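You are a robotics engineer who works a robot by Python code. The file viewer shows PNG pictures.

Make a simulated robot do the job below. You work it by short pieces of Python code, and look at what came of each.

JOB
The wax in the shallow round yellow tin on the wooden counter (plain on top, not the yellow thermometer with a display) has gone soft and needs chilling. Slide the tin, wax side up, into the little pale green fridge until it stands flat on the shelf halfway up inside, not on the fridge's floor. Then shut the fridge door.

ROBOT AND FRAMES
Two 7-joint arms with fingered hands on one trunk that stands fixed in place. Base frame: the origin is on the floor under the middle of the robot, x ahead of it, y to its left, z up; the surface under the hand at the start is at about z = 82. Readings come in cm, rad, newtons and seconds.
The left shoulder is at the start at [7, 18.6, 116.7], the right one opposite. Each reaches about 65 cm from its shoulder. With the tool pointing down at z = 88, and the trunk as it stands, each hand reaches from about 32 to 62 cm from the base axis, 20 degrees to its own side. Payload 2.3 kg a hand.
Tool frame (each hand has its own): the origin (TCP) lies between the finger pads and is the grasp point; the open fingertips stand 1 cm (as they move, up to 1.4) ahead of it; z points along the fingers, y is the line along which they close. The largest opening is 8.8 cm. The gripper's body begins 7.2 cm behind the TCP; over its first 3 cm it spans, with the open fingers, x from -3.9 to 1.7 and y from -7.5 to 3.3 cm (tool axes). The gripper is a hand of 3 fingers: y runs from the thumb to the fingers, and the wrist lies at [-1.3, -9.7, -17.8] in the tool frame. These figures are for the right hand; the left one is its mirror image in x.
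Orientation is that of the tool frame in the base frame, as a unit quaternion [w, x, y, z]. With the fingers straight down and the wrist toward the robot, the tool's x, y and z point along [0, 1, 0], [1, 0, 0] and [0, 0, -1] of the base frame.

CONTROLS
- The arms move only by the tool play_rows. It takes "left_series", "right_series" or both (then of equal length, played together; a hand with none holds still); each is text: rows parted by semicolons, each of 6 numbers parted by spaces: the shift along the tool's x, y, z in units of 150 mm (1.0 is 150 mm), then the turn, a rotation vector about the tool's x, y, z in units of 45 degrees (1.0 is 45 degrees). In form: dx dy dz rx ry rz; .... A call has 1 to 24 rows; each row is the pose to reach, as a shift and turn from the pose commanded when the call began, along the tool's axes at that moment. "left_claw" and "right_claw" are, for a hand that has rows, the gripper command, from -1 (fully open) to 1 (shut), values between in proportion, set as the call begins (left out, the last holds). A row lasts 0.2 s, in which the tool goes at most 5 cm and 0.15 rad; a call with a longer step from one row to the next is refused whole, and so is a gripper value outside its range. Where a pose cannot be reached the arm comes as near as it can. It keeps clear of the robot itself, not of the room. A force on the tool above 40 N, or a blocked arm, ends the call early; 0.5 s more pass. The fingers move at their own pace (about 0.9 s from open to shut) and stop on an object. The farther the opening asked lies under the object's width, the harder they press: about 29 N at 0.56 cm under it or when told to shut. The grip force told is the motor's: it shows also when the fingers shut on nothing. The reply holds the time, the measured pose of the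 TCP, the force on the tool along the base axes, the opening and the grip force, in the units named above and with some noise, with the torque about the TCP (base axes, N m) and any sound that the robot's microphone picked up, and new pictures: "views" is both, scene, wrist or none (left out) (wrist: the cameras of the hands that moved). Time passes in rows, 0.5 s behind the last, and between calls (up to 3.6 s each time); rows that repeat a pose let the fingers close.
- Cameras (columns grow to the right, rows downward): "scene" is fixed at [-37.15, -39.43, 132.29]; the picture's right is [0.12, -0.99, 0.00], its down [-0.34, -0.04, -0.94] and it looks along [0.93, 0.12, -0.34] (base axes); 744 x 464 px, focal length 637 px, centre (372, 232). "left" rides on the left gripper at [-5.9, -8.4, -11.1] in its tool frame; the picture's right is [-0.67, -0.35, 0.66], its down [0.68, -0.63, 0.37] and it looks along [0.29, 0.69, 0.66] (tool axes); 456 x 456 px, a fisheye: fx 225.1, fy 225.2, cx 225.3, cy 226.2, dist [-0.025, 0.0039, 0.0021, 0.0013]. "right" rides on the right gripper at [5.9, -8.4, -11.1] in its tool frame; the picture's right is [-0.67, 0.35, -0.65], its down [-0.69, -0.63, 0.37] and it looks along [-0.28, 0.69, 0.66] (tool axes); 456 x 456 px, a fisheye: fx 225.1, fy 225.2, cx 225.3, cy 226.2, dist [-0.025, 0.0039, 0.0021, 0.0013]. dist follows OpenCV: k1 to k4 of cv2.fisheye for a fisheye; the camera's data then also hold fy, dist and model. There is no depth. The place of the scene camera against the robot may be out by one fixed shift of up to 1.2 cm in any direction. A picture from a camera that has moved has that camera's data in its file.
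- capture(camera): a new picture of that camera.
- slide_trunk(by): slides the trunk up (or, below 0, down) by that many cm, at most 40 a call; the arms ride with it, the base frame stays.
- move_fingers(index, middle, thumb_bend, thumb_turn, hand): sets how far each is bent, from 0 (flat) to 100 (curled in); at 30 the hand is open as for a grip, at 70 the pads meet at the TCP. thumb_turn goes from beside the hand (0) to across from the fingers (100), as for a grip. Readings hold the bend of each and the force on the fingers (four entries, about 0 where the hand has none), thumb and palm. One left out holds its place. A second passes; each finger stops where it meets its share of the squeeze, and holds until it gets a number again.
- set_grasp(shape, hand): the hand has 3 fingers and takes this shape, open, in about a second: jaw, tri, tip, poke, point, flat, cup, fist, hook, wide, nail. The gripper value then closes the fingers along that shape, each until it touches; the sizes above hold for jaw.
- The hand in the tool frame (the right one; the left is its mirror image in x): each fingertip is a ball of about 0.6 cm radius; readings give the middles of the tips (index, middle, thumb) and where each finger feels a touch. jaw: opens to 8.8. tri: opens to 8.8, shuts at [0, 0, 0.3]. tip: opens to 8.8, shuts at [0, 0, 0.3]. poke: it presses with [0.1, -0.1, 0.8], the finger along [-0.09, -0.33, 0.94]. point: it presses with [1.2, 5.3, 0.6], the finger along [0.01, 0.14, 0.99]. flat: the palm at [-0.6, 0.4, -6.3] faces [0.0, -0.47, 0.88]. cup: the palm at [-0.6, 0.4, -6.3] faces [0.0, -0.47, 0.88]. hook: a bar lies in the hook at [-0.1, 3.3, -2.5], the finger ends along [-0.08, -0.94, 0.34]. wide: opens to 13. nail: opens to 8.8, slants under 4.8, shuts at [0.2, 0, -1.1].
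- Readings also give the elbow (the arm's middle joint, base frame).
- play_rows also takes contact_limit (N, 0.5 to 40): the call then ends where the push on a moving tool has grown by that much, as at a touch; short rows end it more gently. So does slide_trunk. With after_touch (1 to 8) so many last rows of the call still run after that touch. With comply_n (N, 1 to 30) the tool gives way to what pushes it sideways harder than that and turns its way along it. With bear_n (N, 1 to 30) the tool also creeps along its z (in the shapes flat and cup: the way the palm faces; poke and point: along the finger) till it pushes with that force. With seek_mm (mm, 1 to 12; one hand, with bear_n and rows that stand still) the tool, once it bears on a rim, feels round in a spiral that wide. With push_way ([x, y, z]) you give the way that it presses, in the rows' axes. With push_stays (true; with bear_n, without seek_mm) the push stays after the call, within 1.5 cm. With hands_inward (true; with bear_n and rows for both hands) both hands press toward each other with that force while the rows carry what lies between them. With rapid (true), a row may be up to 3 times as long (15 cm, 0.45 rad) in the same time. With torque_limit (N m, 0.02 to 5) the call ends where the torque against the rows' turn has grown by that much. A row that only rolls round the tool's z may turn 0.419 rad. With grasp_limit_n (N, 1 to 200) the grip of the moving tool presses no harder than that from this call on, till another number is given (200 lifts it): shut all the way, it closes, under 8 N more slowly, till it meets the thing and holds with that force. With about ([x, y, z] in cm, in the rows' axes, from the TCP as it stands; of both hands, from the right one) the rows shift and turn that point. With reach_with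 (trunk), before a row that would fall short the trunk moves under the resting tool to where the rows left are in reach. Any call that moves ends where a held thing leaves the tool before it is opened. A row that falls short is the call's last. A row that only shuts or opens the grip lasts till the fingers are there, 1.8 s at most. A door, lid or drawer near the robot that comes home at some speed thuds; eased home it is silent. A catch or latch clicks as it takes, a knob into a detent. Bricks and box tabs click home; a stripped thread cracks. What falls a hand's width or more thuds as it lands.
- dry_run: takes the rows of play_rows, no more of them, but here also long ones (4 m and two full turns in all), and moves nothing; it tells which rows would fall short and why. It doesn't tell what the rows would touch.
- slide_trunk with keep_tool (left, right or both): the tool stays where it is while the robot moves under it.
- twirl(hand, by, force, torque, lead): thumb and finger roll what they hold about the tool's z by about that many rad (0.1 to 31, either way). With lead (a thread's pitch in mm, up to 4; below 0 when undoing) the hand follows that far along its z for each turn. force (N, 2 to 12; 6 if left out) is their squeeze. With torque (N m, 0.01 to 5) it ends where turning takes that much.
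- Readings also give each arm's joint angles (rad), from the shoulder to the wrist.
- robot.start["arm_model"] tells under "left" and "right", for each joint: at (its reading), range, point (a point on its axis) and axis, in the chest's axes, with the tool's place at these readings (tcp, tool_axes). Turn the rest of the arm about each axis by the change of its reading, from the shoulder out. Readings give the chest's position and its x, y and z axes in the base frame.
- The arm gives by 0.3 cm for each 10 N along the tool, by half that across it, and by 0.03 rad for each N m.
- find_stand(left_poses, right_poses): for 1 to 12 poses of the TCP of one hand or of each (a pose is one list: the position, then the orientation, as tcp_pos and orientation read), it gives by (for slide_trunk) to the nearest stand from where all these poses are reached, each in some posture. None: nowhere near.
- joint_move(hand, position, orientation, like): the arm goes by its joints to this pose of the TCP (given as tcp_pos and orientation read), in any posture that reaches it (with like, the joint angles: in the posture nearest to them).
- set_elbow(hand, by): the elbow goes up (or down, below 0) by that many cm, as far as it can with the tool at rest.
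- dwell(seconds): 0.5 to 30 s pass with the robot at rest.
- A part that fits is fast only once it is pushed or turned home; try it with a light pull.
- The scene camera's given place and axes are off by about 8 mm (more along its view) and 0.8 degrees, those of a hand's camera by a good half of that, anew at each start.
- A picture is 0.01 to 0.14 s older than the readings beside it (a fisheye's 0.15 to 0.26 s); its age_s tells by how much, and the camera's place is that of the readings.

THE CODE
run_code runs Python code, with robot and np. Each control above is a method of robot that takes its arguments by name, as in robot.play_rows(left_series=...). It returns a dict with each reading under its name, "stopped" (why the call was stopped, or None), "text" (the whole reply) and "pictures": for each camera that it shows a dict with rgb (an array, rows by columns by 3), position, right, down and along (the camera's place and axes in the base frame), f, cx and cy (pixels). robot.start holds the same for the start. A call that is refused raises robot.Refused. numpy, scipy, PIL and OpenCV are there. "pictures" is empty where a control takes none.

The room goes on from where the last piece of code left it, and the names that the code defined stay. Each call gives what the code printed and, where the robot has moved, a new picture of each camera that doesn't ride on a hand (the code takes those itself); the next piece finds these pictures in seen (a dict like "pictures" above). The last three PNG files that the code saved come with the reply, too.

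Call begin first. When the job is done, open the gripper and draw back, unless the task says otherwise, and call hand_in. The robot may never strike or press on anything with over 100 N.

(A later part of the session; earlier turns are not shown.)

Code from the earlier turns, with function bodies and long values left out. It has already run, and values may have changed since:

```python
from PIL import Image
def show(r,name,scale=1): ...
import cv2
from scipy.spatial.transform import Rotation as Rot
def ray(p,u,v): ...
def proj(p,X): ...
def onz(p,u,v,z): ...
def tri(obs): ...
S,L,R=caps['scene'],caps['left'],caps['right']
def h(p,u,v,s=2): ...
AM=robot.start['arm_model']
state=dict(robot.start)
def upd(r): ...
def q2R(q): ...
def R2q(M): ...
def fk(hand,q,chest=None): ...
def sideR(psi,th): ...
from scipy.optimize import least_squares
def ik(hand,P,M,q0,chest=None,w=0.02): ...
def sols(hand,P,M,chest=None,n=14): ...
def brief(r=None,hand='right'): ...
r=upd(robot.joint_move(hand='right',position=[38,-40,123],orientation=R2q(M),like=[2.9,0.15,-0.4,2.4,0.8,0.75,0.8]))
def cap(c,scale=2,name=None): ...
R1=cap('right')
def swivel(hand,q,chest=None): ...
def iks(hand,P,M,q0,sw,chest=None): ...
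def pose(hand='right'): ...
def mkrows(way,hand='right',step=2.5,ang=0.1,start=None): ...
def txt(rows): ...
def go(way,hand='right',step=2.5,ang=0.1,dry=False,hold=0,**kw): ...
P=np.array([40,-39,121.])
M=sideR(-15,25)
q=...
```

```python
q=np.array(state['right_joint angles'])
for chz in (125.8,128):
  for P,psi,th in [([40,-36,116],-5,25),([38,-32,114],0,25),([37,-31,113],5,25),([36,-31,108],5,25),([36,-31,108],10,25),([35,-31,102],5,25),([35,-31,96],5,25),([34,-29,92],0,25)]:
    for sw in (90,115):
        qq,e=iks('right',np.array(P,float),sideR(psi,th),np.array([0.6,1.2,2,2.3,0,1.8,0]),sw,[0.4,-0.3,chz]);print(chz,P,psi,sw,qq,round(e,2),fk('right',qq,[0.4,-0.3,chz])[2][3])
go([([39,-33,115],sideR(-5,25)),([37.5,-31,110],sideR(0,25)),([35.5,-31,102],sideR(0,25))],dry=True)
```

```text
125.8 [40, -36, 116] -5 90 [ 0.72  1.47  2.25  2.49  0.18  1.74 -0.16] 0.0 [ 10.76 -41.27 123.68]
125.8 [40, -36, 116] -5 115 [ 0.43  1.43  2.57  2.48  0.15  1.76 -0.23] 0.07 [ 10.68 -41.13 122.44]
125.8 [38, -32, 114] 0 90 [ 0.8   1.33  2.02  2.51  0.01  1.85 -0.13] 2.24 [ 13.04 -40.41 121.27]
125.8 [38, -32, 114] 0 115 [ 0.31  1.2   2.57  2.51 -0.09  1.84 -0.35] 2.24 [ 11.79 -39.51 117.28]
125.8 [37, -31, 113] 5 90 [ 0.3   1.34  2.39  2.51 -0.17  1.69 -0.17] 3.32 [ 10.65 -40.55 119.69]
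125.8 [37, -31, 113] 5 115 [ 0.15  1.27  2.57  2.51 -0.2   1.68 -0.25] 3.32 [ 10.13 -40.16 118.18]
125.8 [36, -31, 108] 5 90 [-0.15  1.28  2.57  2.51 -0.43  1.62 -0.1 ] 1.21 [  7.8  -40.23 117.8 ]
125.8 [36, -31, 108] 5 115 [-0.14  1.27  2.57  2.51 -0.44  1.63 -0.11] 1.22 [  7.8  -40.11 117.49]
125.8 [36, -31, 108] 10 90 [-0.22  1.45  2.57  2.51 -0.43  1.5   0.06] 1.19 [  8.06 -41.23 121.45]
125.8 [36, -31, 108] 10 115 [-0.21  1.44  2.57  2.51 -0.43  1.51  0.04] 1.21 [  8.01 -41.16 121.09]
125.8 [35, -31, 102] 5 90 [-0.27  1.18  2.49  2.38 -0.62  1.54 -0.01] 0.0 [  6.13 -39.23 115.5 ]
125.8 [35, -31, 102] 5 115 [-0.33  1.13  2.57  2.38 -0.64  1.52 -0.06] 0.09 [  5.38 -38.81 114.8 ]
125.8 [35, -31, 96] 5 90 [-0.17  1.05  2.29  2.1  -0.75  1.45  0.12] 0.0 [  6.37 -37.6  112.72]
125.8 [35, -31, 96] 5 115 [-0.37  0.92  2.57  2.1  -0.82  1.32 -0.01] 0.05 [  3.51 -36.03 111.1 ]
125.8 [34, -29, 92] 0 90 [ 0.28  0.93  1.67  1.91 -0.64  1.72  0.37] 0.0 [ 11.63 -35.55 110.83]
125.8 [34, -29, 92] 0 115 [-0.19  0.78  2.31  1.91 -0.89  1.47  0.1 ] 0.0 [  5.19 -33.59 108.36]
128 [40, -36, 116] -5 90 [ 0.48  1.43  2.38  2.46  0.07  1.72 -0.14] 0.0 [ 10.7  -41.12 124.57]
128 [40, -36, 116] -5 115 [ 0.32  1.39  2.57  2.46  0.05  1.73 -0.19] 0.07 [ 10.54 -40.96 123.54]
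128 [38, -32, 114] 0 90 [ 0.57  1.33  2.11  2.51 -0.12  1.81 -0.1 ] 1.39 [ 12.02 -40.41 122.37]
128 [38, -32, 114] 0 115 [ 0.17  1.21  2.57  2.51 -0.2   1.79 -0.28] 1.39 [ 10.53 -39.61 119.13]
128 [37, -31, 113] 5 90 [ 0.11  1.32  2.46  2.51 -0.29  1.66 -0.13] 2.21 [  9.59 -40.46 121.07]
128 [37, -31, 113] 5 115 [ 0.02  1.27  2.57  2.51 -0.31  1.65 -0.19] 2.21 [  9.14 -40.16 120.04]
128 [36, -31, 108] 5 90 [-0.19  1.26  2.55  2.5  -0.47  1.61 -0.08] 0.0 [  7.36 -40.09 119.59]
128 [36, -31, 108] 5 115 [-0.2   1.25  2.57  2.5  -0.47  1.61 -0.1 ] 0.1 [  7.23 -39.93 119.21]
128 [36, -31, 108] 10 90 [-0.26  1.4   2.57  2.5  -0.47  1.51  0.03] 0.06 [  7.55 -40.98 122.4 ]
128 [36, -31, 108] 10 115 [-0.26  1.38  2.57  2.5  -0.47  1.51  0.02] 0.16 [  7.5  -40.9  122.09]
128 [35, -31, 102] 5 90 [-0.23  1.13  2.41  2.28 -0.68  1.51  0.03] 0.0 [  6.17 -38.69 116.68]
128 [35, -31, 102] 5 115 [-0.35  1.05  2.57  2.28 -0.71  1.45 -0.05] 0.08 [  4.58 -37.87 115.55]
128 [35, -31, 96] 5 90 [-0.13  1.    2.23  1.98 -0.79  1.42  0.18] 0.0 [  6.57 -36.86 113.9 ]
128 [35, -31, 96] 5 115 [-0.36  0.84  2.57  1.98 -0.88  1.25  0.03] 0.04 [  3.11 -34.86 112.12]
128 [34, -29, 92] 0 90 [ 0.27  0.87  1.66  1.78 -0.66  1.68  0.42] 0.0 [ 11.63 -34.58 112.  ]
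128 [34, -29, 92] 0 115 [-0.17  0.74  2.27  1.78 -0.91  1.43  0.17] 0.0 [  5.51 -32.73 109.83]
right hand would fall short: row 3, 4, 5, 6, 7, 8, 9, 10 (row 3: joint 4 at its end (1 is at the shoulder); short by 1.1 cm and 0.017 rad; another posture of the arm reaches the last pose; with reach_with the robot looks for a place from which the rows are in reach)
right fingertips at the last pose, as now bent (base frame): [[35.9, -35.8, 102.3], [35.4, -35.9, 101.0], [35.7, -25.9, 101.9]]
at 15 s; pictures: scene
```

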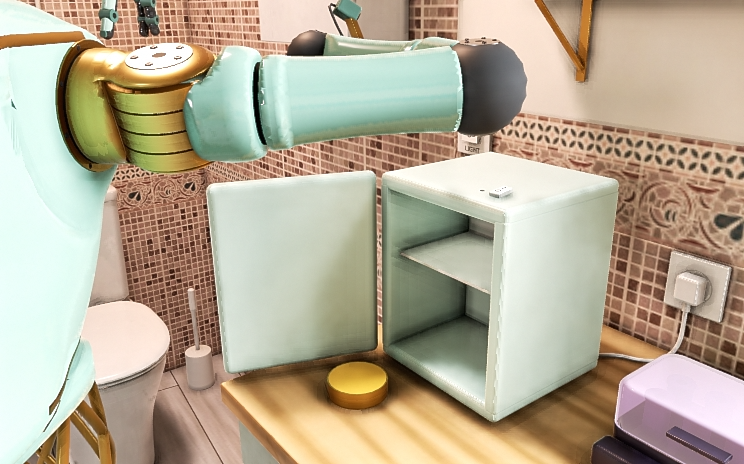

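```python
upd(robot.slide_trunk(by=2));brief()
way=[([40,-36,118],sideR(-8,12)),([37.5,-30.5,115],sideR(-2,6)),([36.5,-30,108],sideR(0,10)),([35.5,-30,103],sideR(0,20))]
for P,M in way:
    for sw in (90,110):
        qq,e=iks('right',np.array(P,float),M,np.array([0.6,1.2,2,2.3,0,1.8,0]),sw);print(P,sw,qq,round(e,2),fk('right',qq)[2][3])
go(way,dry=True)
```

```text
t 15.7 stop None P [40.1, -39.09, 122.96] psi -14.8 th 25.2 roll 0.0 F [0.2, 0.7, 0.0] w 8.76 g 0.0 
   q [1.906, 1.443, 1.323, 2.405, 0.443, 1.897, -0.182] elb [11.97, -41.11, 128.75] chest [0.36, -0.42, 127.64]
[40, -36, 118] 90 [ 0.57  1.39  2.21  2.46 -0.18  1.81  0.01] 0.0 [ 11.41 -40.94 123.27]
[40, -36, 118] 110 [ 0.26  1.31  2.57  2.46 -0.23  1.8  -0.1 ] 0.04 [ 10.69 -40.54 121.11]
[37.5, -30.5, 115] 90 [ 0.62  1.23  1.79  2.51 -0.59  1.97  0.13] 0.23 [ 13.05 -39.63 119.99]
[37.5, -30.5, 115] 110 [-0.03  1.05  2.52  2.51 -0.74  1.76 -0.15] 0.23 [  8.55 -37.93 114.96]
[36.5, -30, 108] 90 [ 0.35  1.16  1.84  2.35 -0.72  1.86  0.22] 0.0 [ 11.4  -38.83 117.22]
[36.5, -30, 108] 110 [-0.19  0.98  2.48  2.35 -0.88  1.62 -0.01] 0.0 [  6.1  -36.97 113.55]
[35.5, -30, 103] 90 [ 0.29  1.12  1.84  2.27 -0.63  1.8   0.19] 0.0 [ 11.01 -38.4  116.28]
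[35.5, -30, 103] 110 [-0.22  0.95  2.45  2.27 -0.79  1.59 -0.05] 0.0 [  5.62 -36.53 113.03]
right hand would fall short: row 5, 6 (row 5: joint 4, 6 at its end (1 is at the shoulder); short by 1.2 cm and 0.017 rad; another posture of the arm reaches the last pose; with reach_with the robot looks for a place from which the rows are in reach)
right fingertips at the last pose, as now bent (base frame): [[35.9, -34.8, 103.4], [35.5, -34.9, 102.1], [35.6, -24.9, 103.0]]
at 16 s; pictures: scene
```

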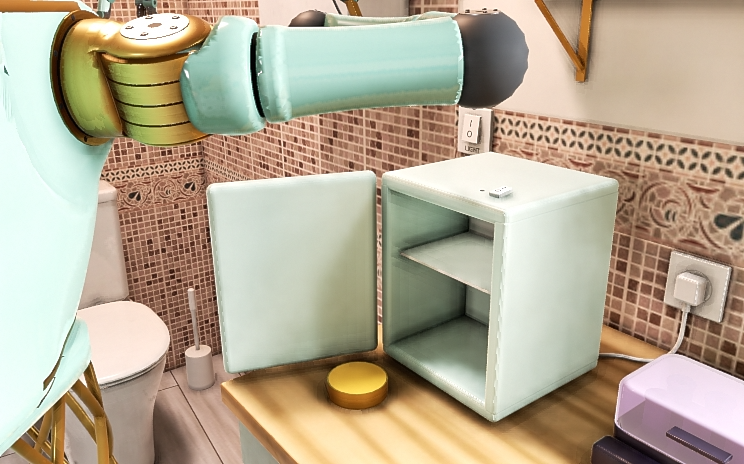

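```python
way=[([41,-36,117],sideR(-6,10)),([39,-30.5,114],sideR(0,2)),([37.5,-30,108],sideR(0,8)),([35.5,-30,102],sideR(0,20))]
r=go(way,dry=True)
if 'fall short' not in r['text']:
    go(way,step=2.0)
    R2=cap('right')
```

```text
every row is in reach
right fingertips at the last pose, as now bent (base frame): [[35.9, -34.8, 102.4], [35.5, -34.9, 101.1], [35.6, -24.9, 102.0]]
t 19.2 stop None P [35.45, -29.85, 102.05] psi -0.4 th 19.7 roll 0.2 F [-0.6, 0.5, -0.2] w 8.76 g 0.1 
   q [0.867, 1.054, 1.121, 2.225, -0.457, 1.974, 0.492] elb [16.25, -37.53, 118.44] chest [0.52, -0.22, 127.8]
   > right joints allow a turn about the tool's z of: [2.094, -3.491]
at 19 s; pictures: scene, right.png
```

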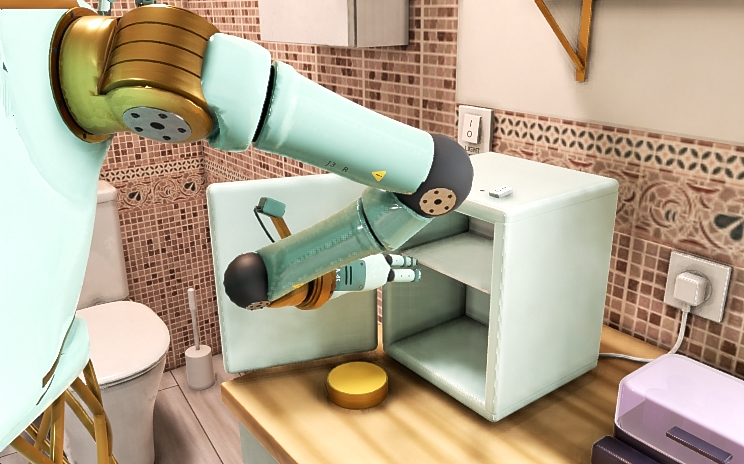

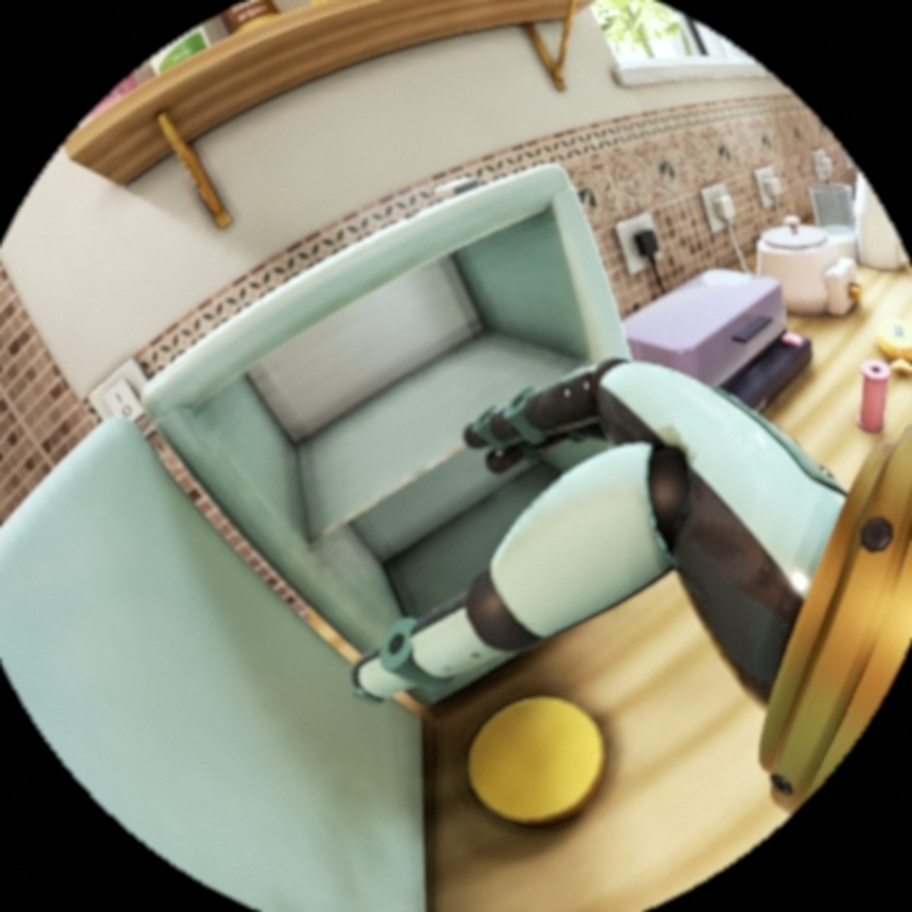

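```python
upd(robot.set_elbow(hand='right',by=-4));brief()
go([([35,-30,94],sideR(0,22))],hold=2)
R3=cap('right',3,'r3.png')
show(R2,'r2.png',3)
```

```text
t 20.7 stop None P [35.48, -29.89, 102.05] psi -0.4 th 19.8 roll 0.1 F [-0.5, 0.4, 0.1] w 8.76 g 0.0 
   q [0.086, 1.052, 2.042, 2.229, -0.721, 1.744, 0.136] elb [9.13, -37.63, 114.65] chest [0.34, -0.22, 127.62]
t 22.2 stop None P [35.07, -29.99, 94.1] psi 0.2 th 21.9 roll -0.0 F [0.5, -0.3, -0.4] w 8.76 g 0.1 
   q [0.086, 0.895, 1.937, 1.85, -0.78, 1.604, 0.323] elb [9.34, -35.01, 112.06] chest [0.36, -0.2, 127.62]
   > right joints allow a turn about the tool's z of: [2.094, -4.712]
at 22 s; pictures: scene, r3.png, r2.png
```

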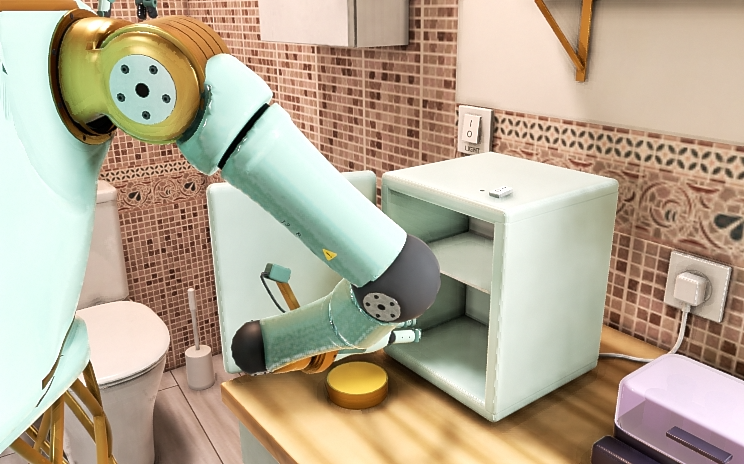

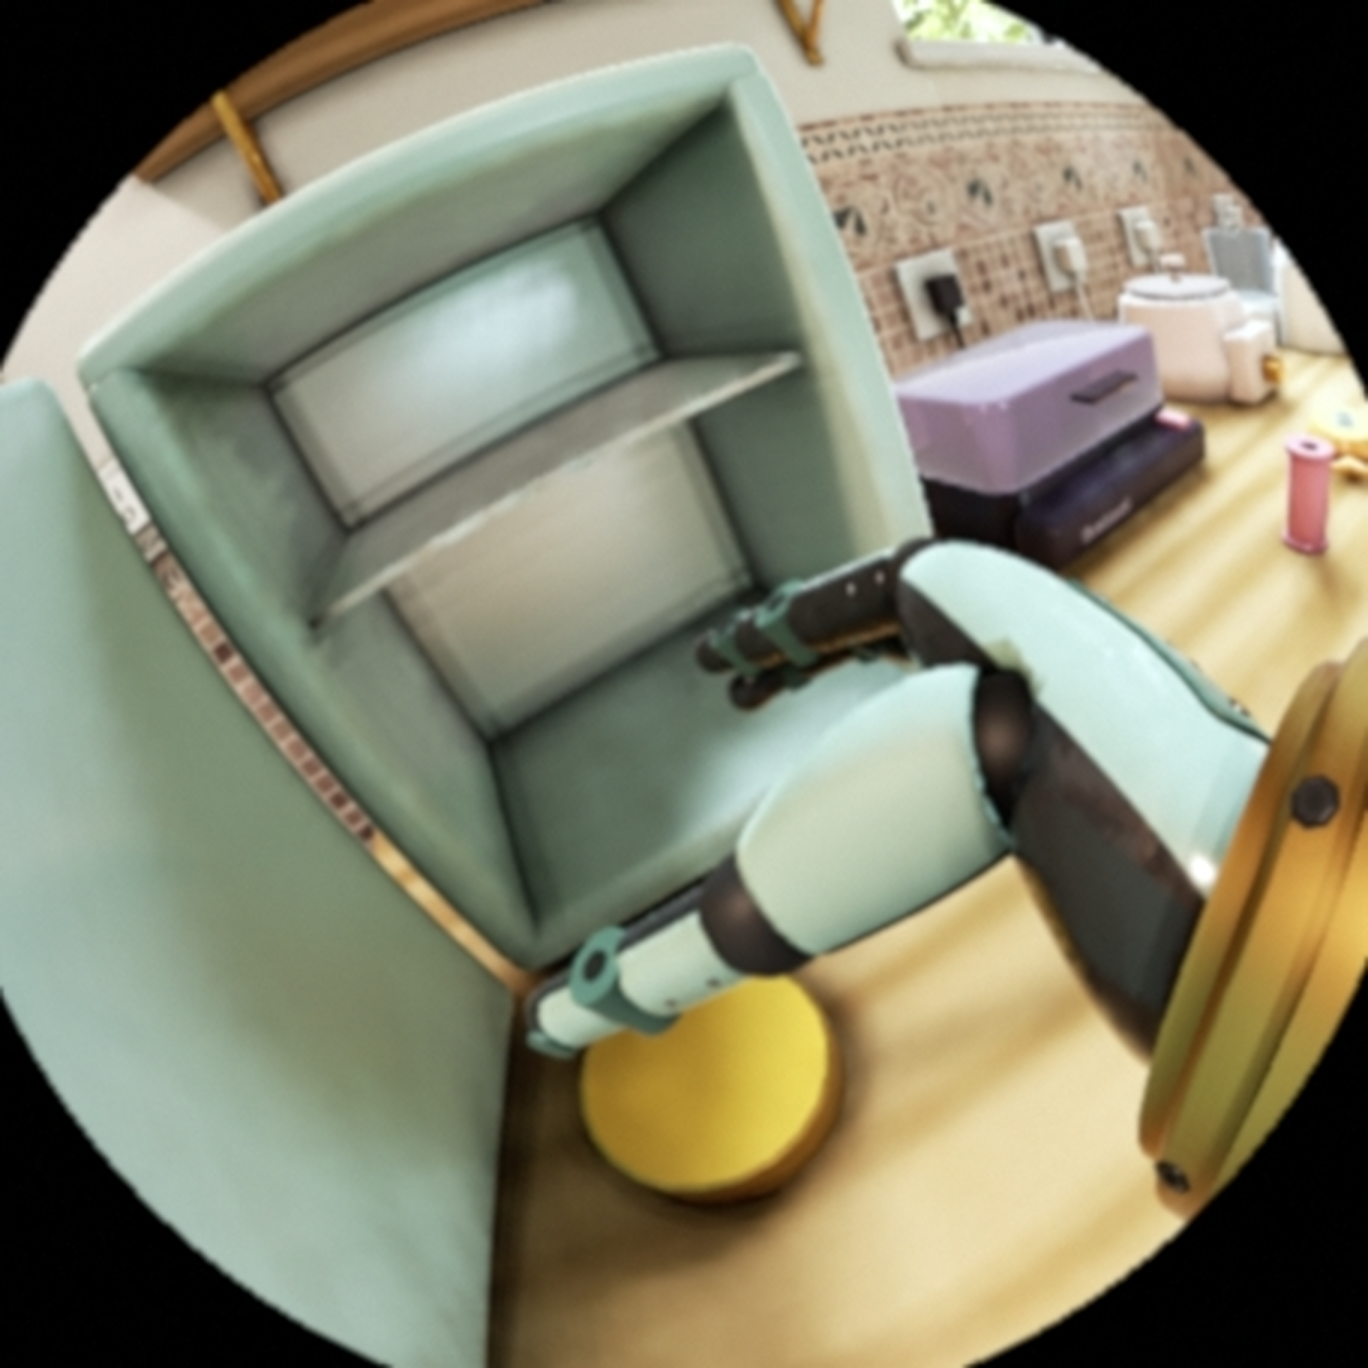

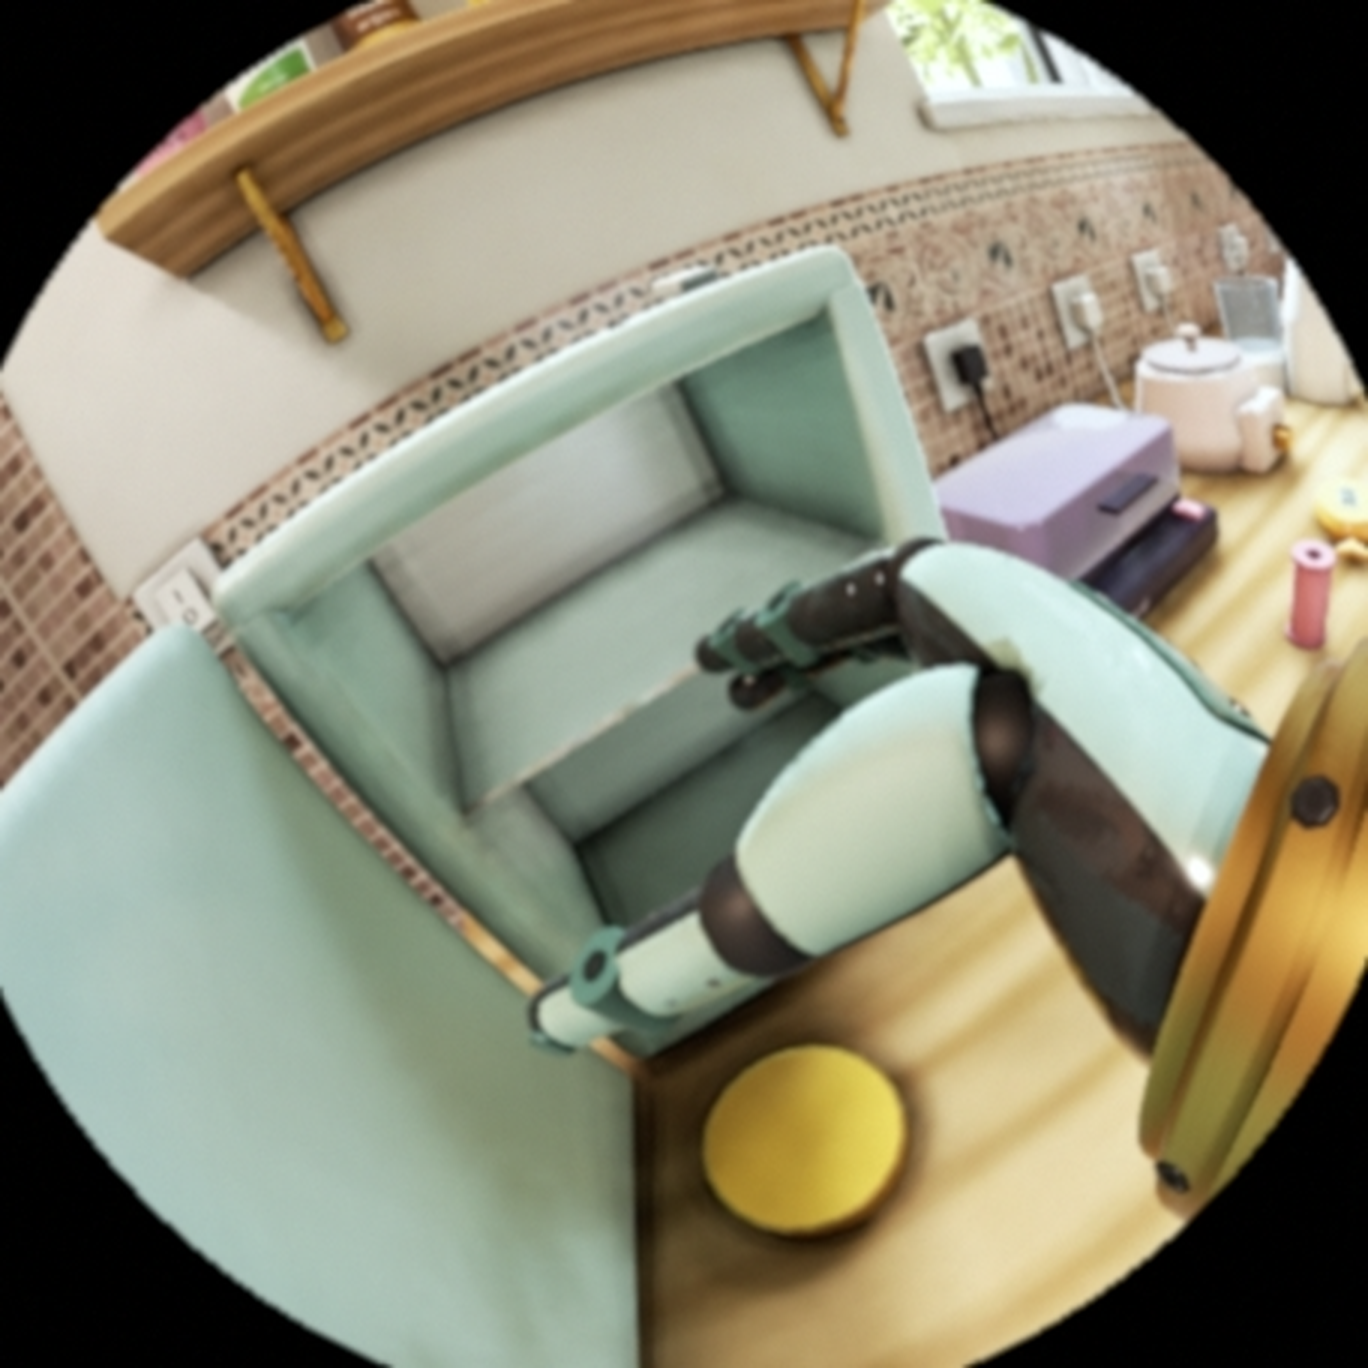

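```python
def crop(p,box,s,name):
    im=Image.fromarray(np.asarray(p['rgb']).astype(np.uint8)).crop(box);im=im.resize((im.width*s,im.height*s),Image.BICUBIC);im.save(name)
def corr(p,e):
    A=np.c_[p['right'],p['down'],p['along']];B=A@Rot.from_rotvec(e[3:6]).as_matrix()
    q=dict(p);q['position']=np.array(p['position'])+A@e[:3];q['right'],q['down'],q['along']=B.T;return q
# fridge frame: u inward, v left
names=['x','y','yaw','w','zf','zc','zs','us','ub','tx','ty','tr','tz']
x0=np.array([39.5,-38,-45,9.5,84,108.3,98.5,2,19,37.4,-27.4,4.1,84.3])
def F2B(m,u,v,z):
    a=np.radians(m['yaw']);return np.array([m['x']+u*np.cos(a)-v*np.sin(a),m['y']+u*np.sin(a)+v*np.cos(a),z])
def pt(m,k):
    z={'t':m['zc'],'s':m['zs'],'f':m['zf']}[k[0]];v=m['w']*(1 if k[1]=='l' else -1)
    u=m['ub'] if k[2]=='b' else (m['us'] if k[0]=='s' else 0)
    return F2B(m,u,v,z)
OBS=[('r',R3,3,dict(tlf=(135,372),trf=(730,92),tlb=(266,387),trb=(600,213),slb=(347,533),srb=(665,358),slf=(314,622),srf=(797,353),flb=(490,745),frb=(757,586),flf=(537,930))),
('r',R2,3,dict(tlf=(288,612),trf=(829,310),slb=(445,668),srb=(728,495),slf=(467,810),flb=(575,848))),
('s',S,2,dict(tlf=(777,375),trf=(987,447),slf=(802,503),slb=(938,462),flb=(930,630),flf=(778,693),frf=(970,815))),
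('l',L,2,dict(tlf=(748,187),slf=(772,256),flf=(786,350))),
('r',R,2,dict(slf=(316,403),frf=(284,613))),
('r',R1,2,dict(frf=(597,722)))]
def tinpts(p,seed,rad):
    rgb=np.asarray(p['rgb']).astype(np.float32)
    big=cv2.resize(rgb,None,fx=4,fy=4,interpolation=cv2.INTER_CUBIC)
    return big
RIM=[('r',R2,3,[(704,1145),(820,1045),(904,1125),(800,1233),(740,1074),(880,1070),(868,1200),(728,1203)]),
('r',R3,3,[(582,1085),(700,1191),(831,1065),(612,1152),(785,1158),(808,995),(592,1048)]),
('s',S,2,[(654,755),(776,753),(715,724),(715,785),(672,733),(758,732),(672,777),(758,776)]),
('r',R,2,[(146,484),(218,486),(180,446),(184,522)]),
('l',L,2,[(786,425),(855,426),(820,387),(820,461)])]
Mt0=q2R(robot.start['right_orientation']);Pt0=np.array(robot.start['right_tcp_pos'])
TIPS=[((0.42,4.88,0.16),(714,654)),((-0.91,4.99,0.34),(747,692)),((-0.02,-5.04,0.13),(556,1022))]
def unpack(x):
    m=dict(zip(names,x[:13]));E=dict(s=x[13:19],r=x[19:25],l=x[25:31]);return m,E
def res(x):
    m,E=unpack(x);out=[]
    for c,p,s,d in OBS:
        pc=corr(p,E[c])
        for k,(u,v) in d.items(): out+=list(proj(pc,pt(m,k))[0]-np.array(h(p,u,v,s)[1:]))
    for c,p,s,d in RIM:
        pc=corr(p,E[c])
        for (u,v) in d:
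            X=onz(pc,*h(p,u,v,s)[1:],m['tz']);dist=np.linalg.norm(X-pc['position'])
            out.append((np.hypot(X[0]-m['tx'],X[1]-m['ty'])-m['tr'])*p['f']/dist*1.5)
    pc=corr(R,E['r'])
    for t,(u,v) in TIPS: out+=list(0.4*(proj(pc,Pt0+Mt0@np.array(t))[0]-np.array(h(R,u,v,3)[1:])))
    out+=list(E['s'][:3]/0.9)+list(E['s'][3:]/0.012)
    for c in 'rl': out+=list(E[c][:3]/0.35)+list(E[c][3:]/0.007)
    return np.array(out)
s=least_squares(res,np.r_[x0,np.zeros(18)],loss='soft_l1')
m,E=unpack(s.x);print({k:round(float(v),2) for k,v in m.items()});print({k:np.round(v,3).tolist() for k,v in E.items()});print(np.round(s.fun,1))
print('sd',dict(zip(names,np.round(np.sqrt(np.diag(np.linalg.inv(s.jac.T@s.jac)))[:13],2))))
crop(S,(310,345,410,425),10,'c1.png')
```

```text
{'x': 38.77, 'y': -37.49, 'yaw': -44.62, 'w': 9.45, 'zf': 84.72, 'zc': 108.83, 'zs': 99.3, 'us': 2.02, 'ub': 16.06, 'tx': 36.96, 'ty': -27.12, 'tr': 4.13, 'tz': 84.56}
{'s': [-0.102, 0.531, -0.847, 0.013, -0.007, 0.012], 'r': [-0.102, -0.061, 0.628, -0.011, -0.005, 0.004], 'l': [0.301, 0.054, 0.095, -0.003, 0.002, -0.0]}
[ 1.8 -0.3 -0.6  0.6 -1.2 -2.  -1.8 -1.3  1.2  1.   0.3  1.5 -0.6 -0.   2.5 -0.1 -0.3 -0.1  0.5 -0.7  2.6  1.9  0.2  0.4 -1.6 -0.  -0.6  0.8  0.6
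  0.1 -1.9 -0.9 -0.6 -1.7  0.6  2.5  0.8 -0.1 -0.7  0.3 -0.1 -0.   0.6  0.3  0.9 -0.1 -0.1 -3.6  0.5  0.8 -2.6 -0.9 -0.1  2.7  0.4 -1.4 -4.4  2.5
  3.2  2.8 -0.4  0.4  1.   2.4  0.2  0.3  0.7 -1.   1.1 -0.  -1.8 -2.8  0.5 -2.3  0.3  0.1  1.1 -2.8 -3.2 -0.5 -0.8 -1.9 -0.2  1.2  0.6  1.3  1.3
  0.6  0.   0.5  1.5  0.2  0.6 -0.3  0.1  0.1 -0.2 -0.1  0.6 -0.9  1.1 -0.5  1.  -0.3 -0.2  1.8 -1.5 -0.7  0.6  0.9  0.2  0.3 -0.4  0.3 -0. ]
sd {'x': np.float64(0.22), 'y': np.float64(0.23), 'yaw': np.float64(0.38), 'w': np.float64(0.08), 'zf': np.float64(0.33), 'zc': np.float64(0.22), 'zs': np.float64(0.25), 'us': np.float64(0.18), 'ub': np.float64(0.23), 'tx': np.float64(0.22), 'ty': np.float64(0.18), 'tr': np.float64(0.04), 'tz': np.float64(0.34)}
at 22 s; pictures: c1.png
```

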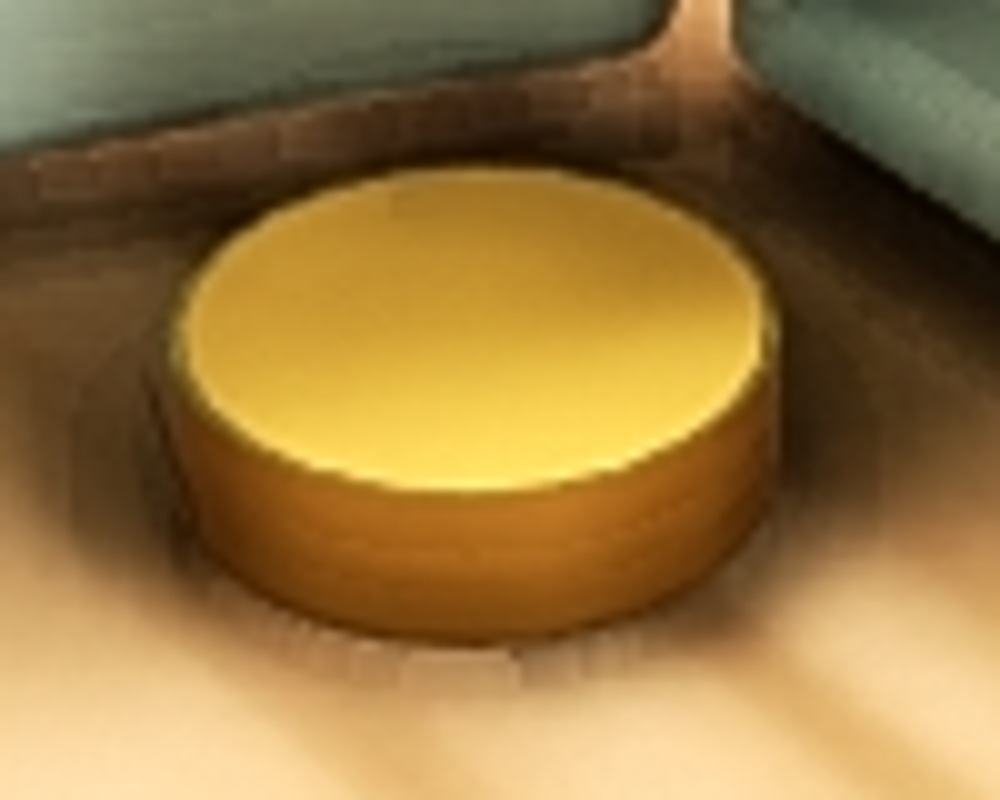

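```python
def fing(): print('   w',state['right_width'],'bend',state['right_bend'],'tips',state['right_fingertips'],'ff',state['right_finger forces'])
go([([34,-28,92],sideR(0,24))])
upd(robot.set_grasp(shape='wide',hand='right'));fing()
Z='0 0 0 0 0 0'
for c in (-0.25,-0.5,-0.7):
    upd(robot.play_rows(right_series=Z+';'+Z,right_claw=c));print(c);fing()
R4=cap('right',3,'r4.png')
```

```text
t 23.1 stop None P [33.88, -27.87, 91.81] psi 0.1 th 24.0 roll -0.3 F [0.4, 0.1, -0.3] w 8.76 g 0.1 
   q [0.051, 0.798, 1.937, 1.785, -0.808, 1.613, 0.3] elb [8.83, -33.76, 110.3] chest [0.36, -0.18, 127.63]
   > right joints allow a turn about the tool's z of: [2.269, -3.84]
   w 12.82 bend [15.0, 17.0, 0.0, 100.0] tips [[0.52, 6.82, -1.01], [-0.96, 6.89, -1.04], [-0.04, -6.95, -1.21]] ff [0.0, 0.0, 0.0, 0.0, 0.1, 0.0]
-0.25
   w 7.95 bend [34.0, 34.0, 33.0, 97.0] tips [[0.53, 4.63, 0.36], [-0.88, 4.59, 0.28], [0.02, -4.95, 0.25]] ff [0.0, 0.1, 0.1, 0.0, 0.0, 0.1]
-0.5
   w 9.63 bend [28.0, 27.0, 17.0, 97.0] tips [[0.38, 5.36, -0.12], [-0.95, 5.49, -0.01], [-0.01, -5.58, -0.12]] ff [0.0, 0.1, 0.0, 0.0, 0.1, 0.1]
-0.7
   w 11.05 bend [22.0, 23.0, 0.0, 100.0] tips [[0.51, 6.11, -0.5], [-0.93, 6.09, -0.27], [-0.07, -6.08, -0.41]] ff [0.1, 0.0, 0.1, 0.0, 0.1, 0.0]
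at 27 s; pictures: scene, r4.png
```

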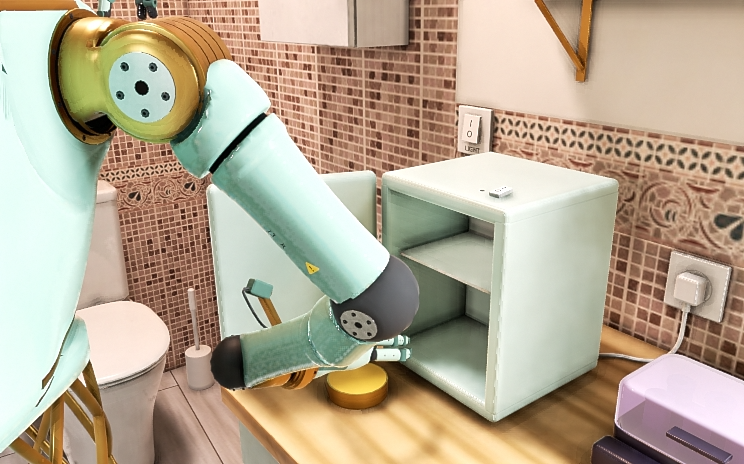

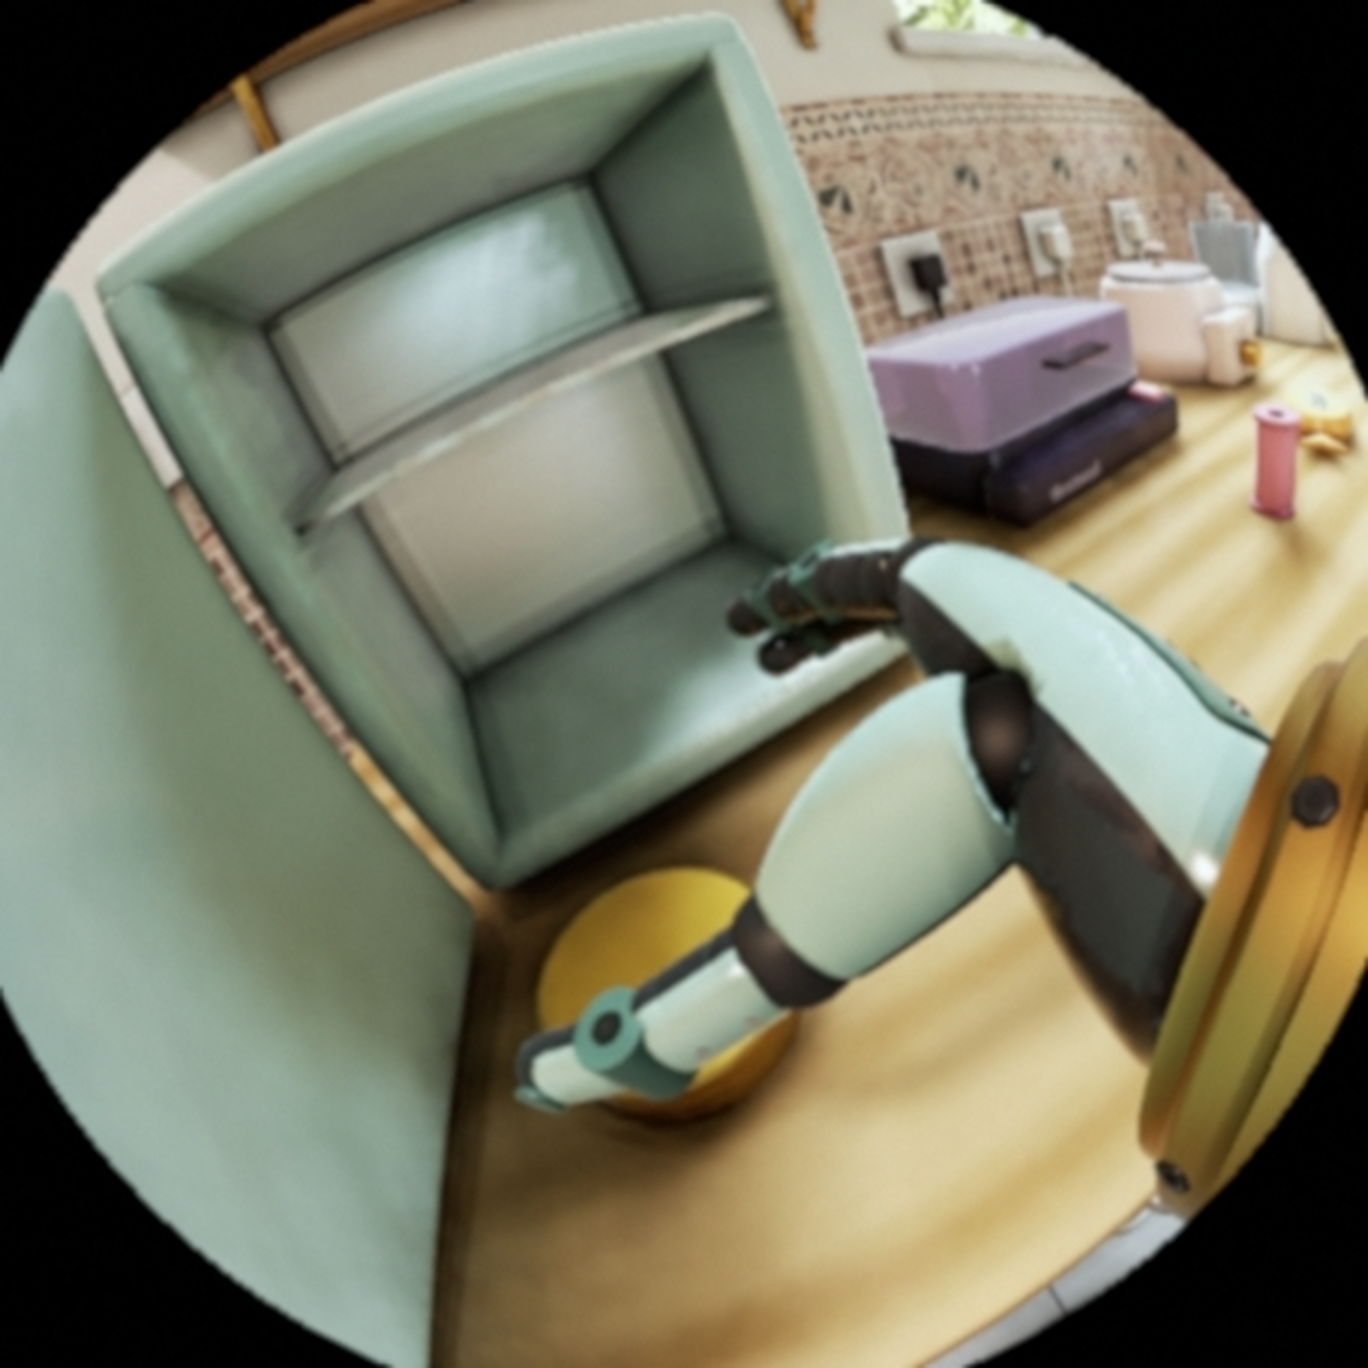

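```python
go([([36.8,-27.1,87.5],sideR(0,24))],step=1.5,hold=2,contact_limit=5)
def circle(c,r,z,n=60):
    a=np.linspace(0,2*np.pi,n);return np.c_[c[0]+r*np.cos(a),c[1]+r*np.sin(a),np.full(n,z)]
def overlay(p,c,lines,name,s=3):
    im=cv2.resize(np.asarray(p['rgb']).astype(np.uint8),None,fx=s,fy=s,interpolation=cv2.INTER_CUBIC);pc=corr(p,E[c])
    for Ln in lines:
        for uv in (proj(pc,Ln)+.5)*s-.5: cv2.circle(im,(int(round(uv[0])),int(round(uv[1]))),1,(255,0,0),-1)
    Image.fromarray(im).save(name)
def seg(a,b,n=30): return np.linspace(a,b,n)
def flines(m): return [seg(pt(m,a),pt(m,b)) for a,b in [('tlf','trf'),('tlf','flf'),('trf','frf'),('flf','frf'),('slf','srf'),('slb','srb'),('slf','slb'),('srf','srb')]]
R5=cap('right',1,'tmp.png')
overlay(R5,'r',[circle((m['tx'],m['ty']),m['tr'],m['tz'])]+flines(m),'r5.png')
```

```text
t 30.3 stop None P [36.83, -27.23, 87.43] psi 0.2 th 24.1 roll -0.0 F [0.3, 0.4, -0.8] w 11.05 g 0.0 
   q [0.148, 0.616, 1.911, 1.424, -0.806, 1.475, 0.391] elb [10.59, -30.32, 108.13] chest [0.42, -0.22, 127.65]
   > right joints allow a turn about the tool's z of: [2.094, -3.84]
at 30 s; pictures: scene, tmp.png, r5.png
```

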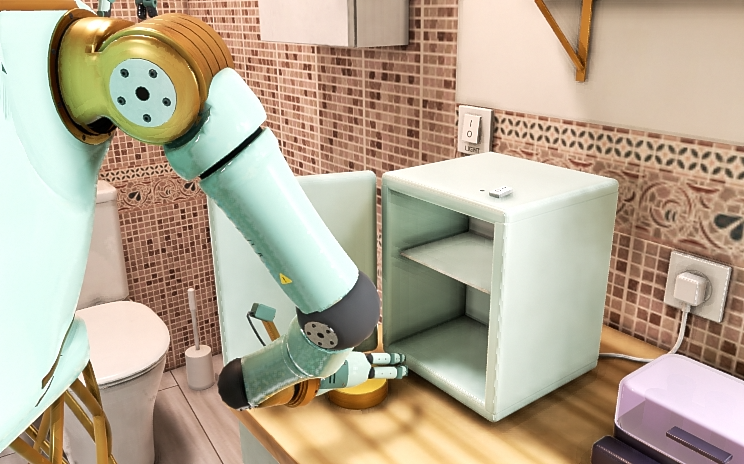

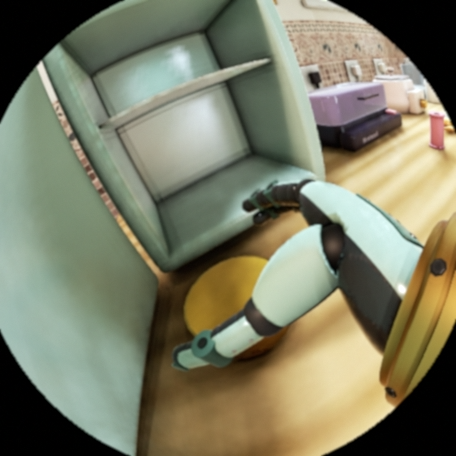

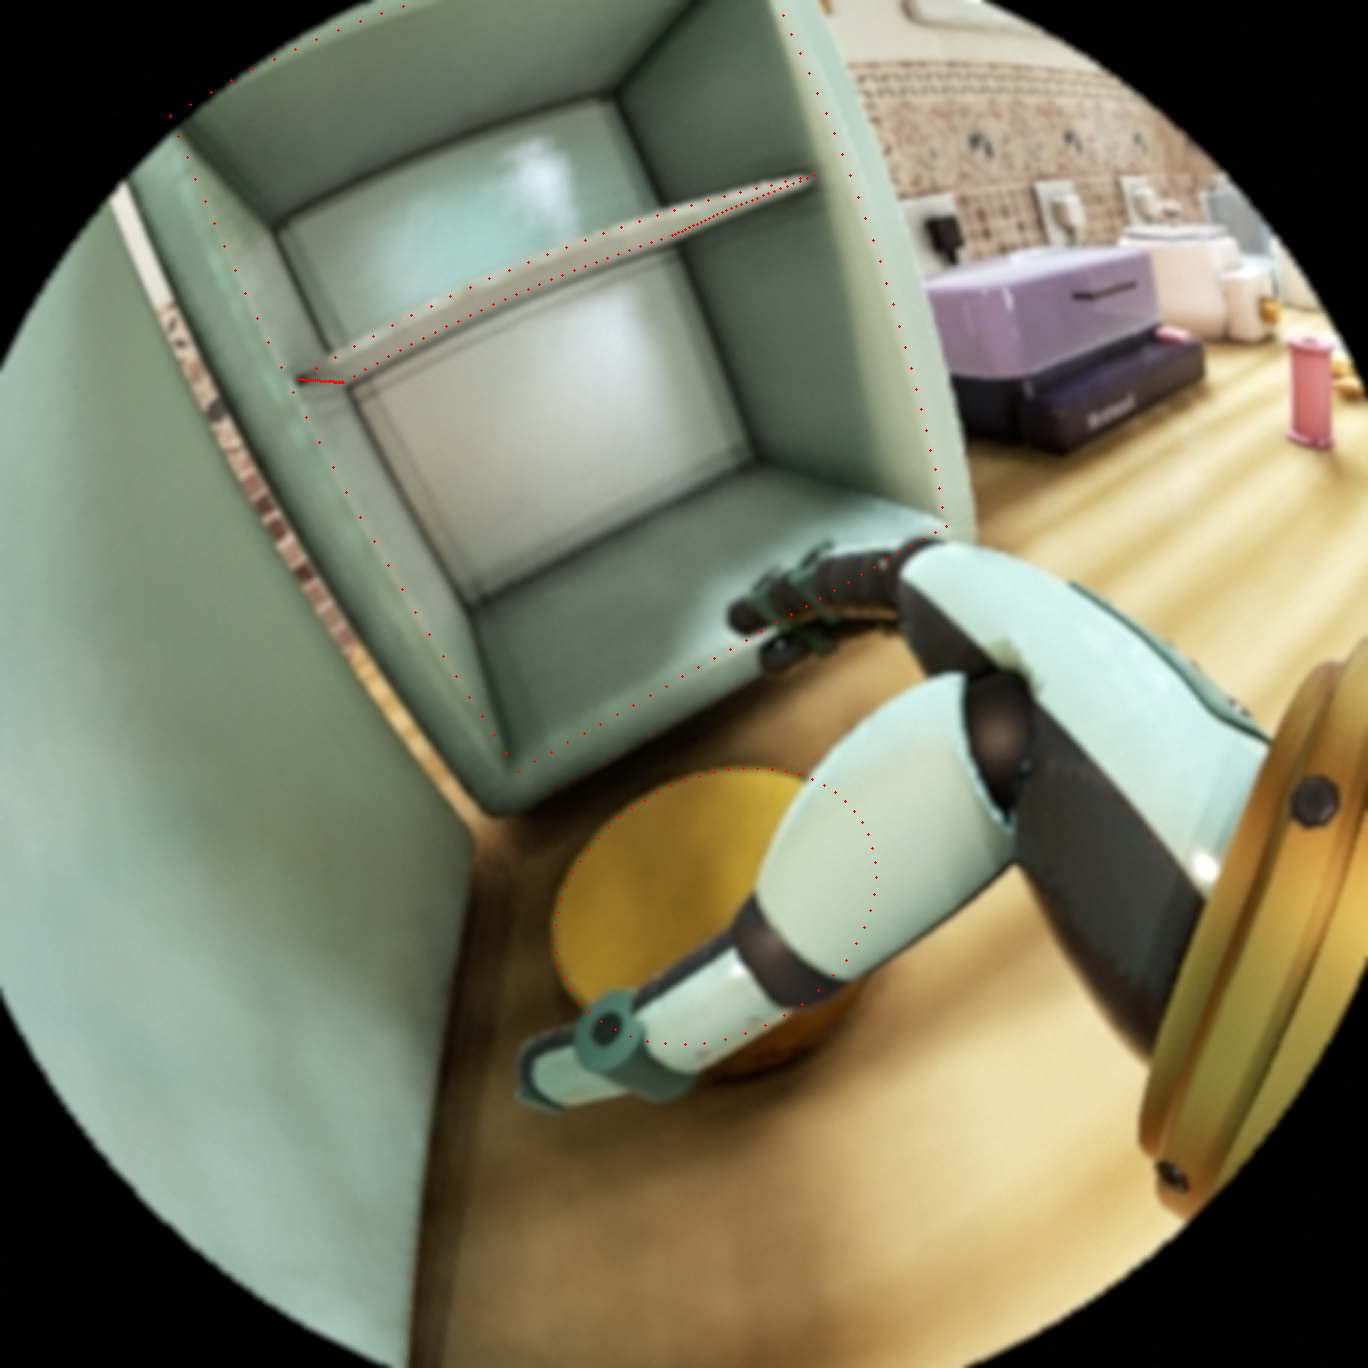

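```python
go([([37.1,-27.1,84.8],sideR(0,24))],step=0.8,hold=1,contact_limit=3);fing()
if not state['stopped']:
    go([([37.1,-27.1,82.9],sideR(0,24))],step=0.15,contact_limit=2.5);fing()
R6=cap('right',1,'tmp.png')
overlay(R6,'r',[circle((m['tx'],m['ty']),m['tr'],m['tz'])],'r5.png')
import os;os.remove('tmp.png')
```

```text
t 32.4 stop None P [37.12, -27.26, 84.88] psi 0.2 th 24.1 roll -0.0 F [-0.1, -0.5, -0.6] w 11.05 g 0.1 
   q [0.175, 0.52, 1.883, 1.199, -0.826, 1.398, 0.494] elb [11.37, -28.16, 106.94] chest [0.43, -0.2, 127.65]
   > right joints allow a turn about the tool's z of: [2.094, -0.873]
   w 11.05 bend [22.0, 23.0, 0.0, 100.0] tips [[0.51, 6.11, -0.5], [-0.93, 6.09, -0.27], [-0.07, -6.08, -0.41]] ff [0.0, 0.0, 0.0, 0.1, 0.0, 0.1]
t 36.0 stop stopped in row 14 (right hand): the force on the tool changed by as much as was asked; the commanded pose now lies on the row's line, as far along as the tool got P [37.23, -26.98, 83.17] psi -0.6 th 23.9 roll 0.6 F [0.4, 0.0, 2.0] w 10.99 g 0.2 
   q [0.195, 0.428, 1.861, 1.009, -0.843, 1.354, 0.572] elb [11.9, -26.14, 106.37] chest [0.39, -0.18, 127.79]
   > right joints allow a turn about the tool's z of: [2.094, -0.524]
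   > stopped in row 14 (right hand): the force on the tool changed by as much as was asked; the commanded pose now lies on the row's line, as far along as the tool got
   w 10.99 bend [22.0, 23.0, 0.0, 100.0] tips [[0.51, 6.11, -0.5], [-0.8, 6.08, -0.3], [-0.07, -6.08, -0.41]] ff [0.0, 2.7, 0.1, 0.0, 0.1, 0.0]
at 36 s; pictures: scene, r5.png
```

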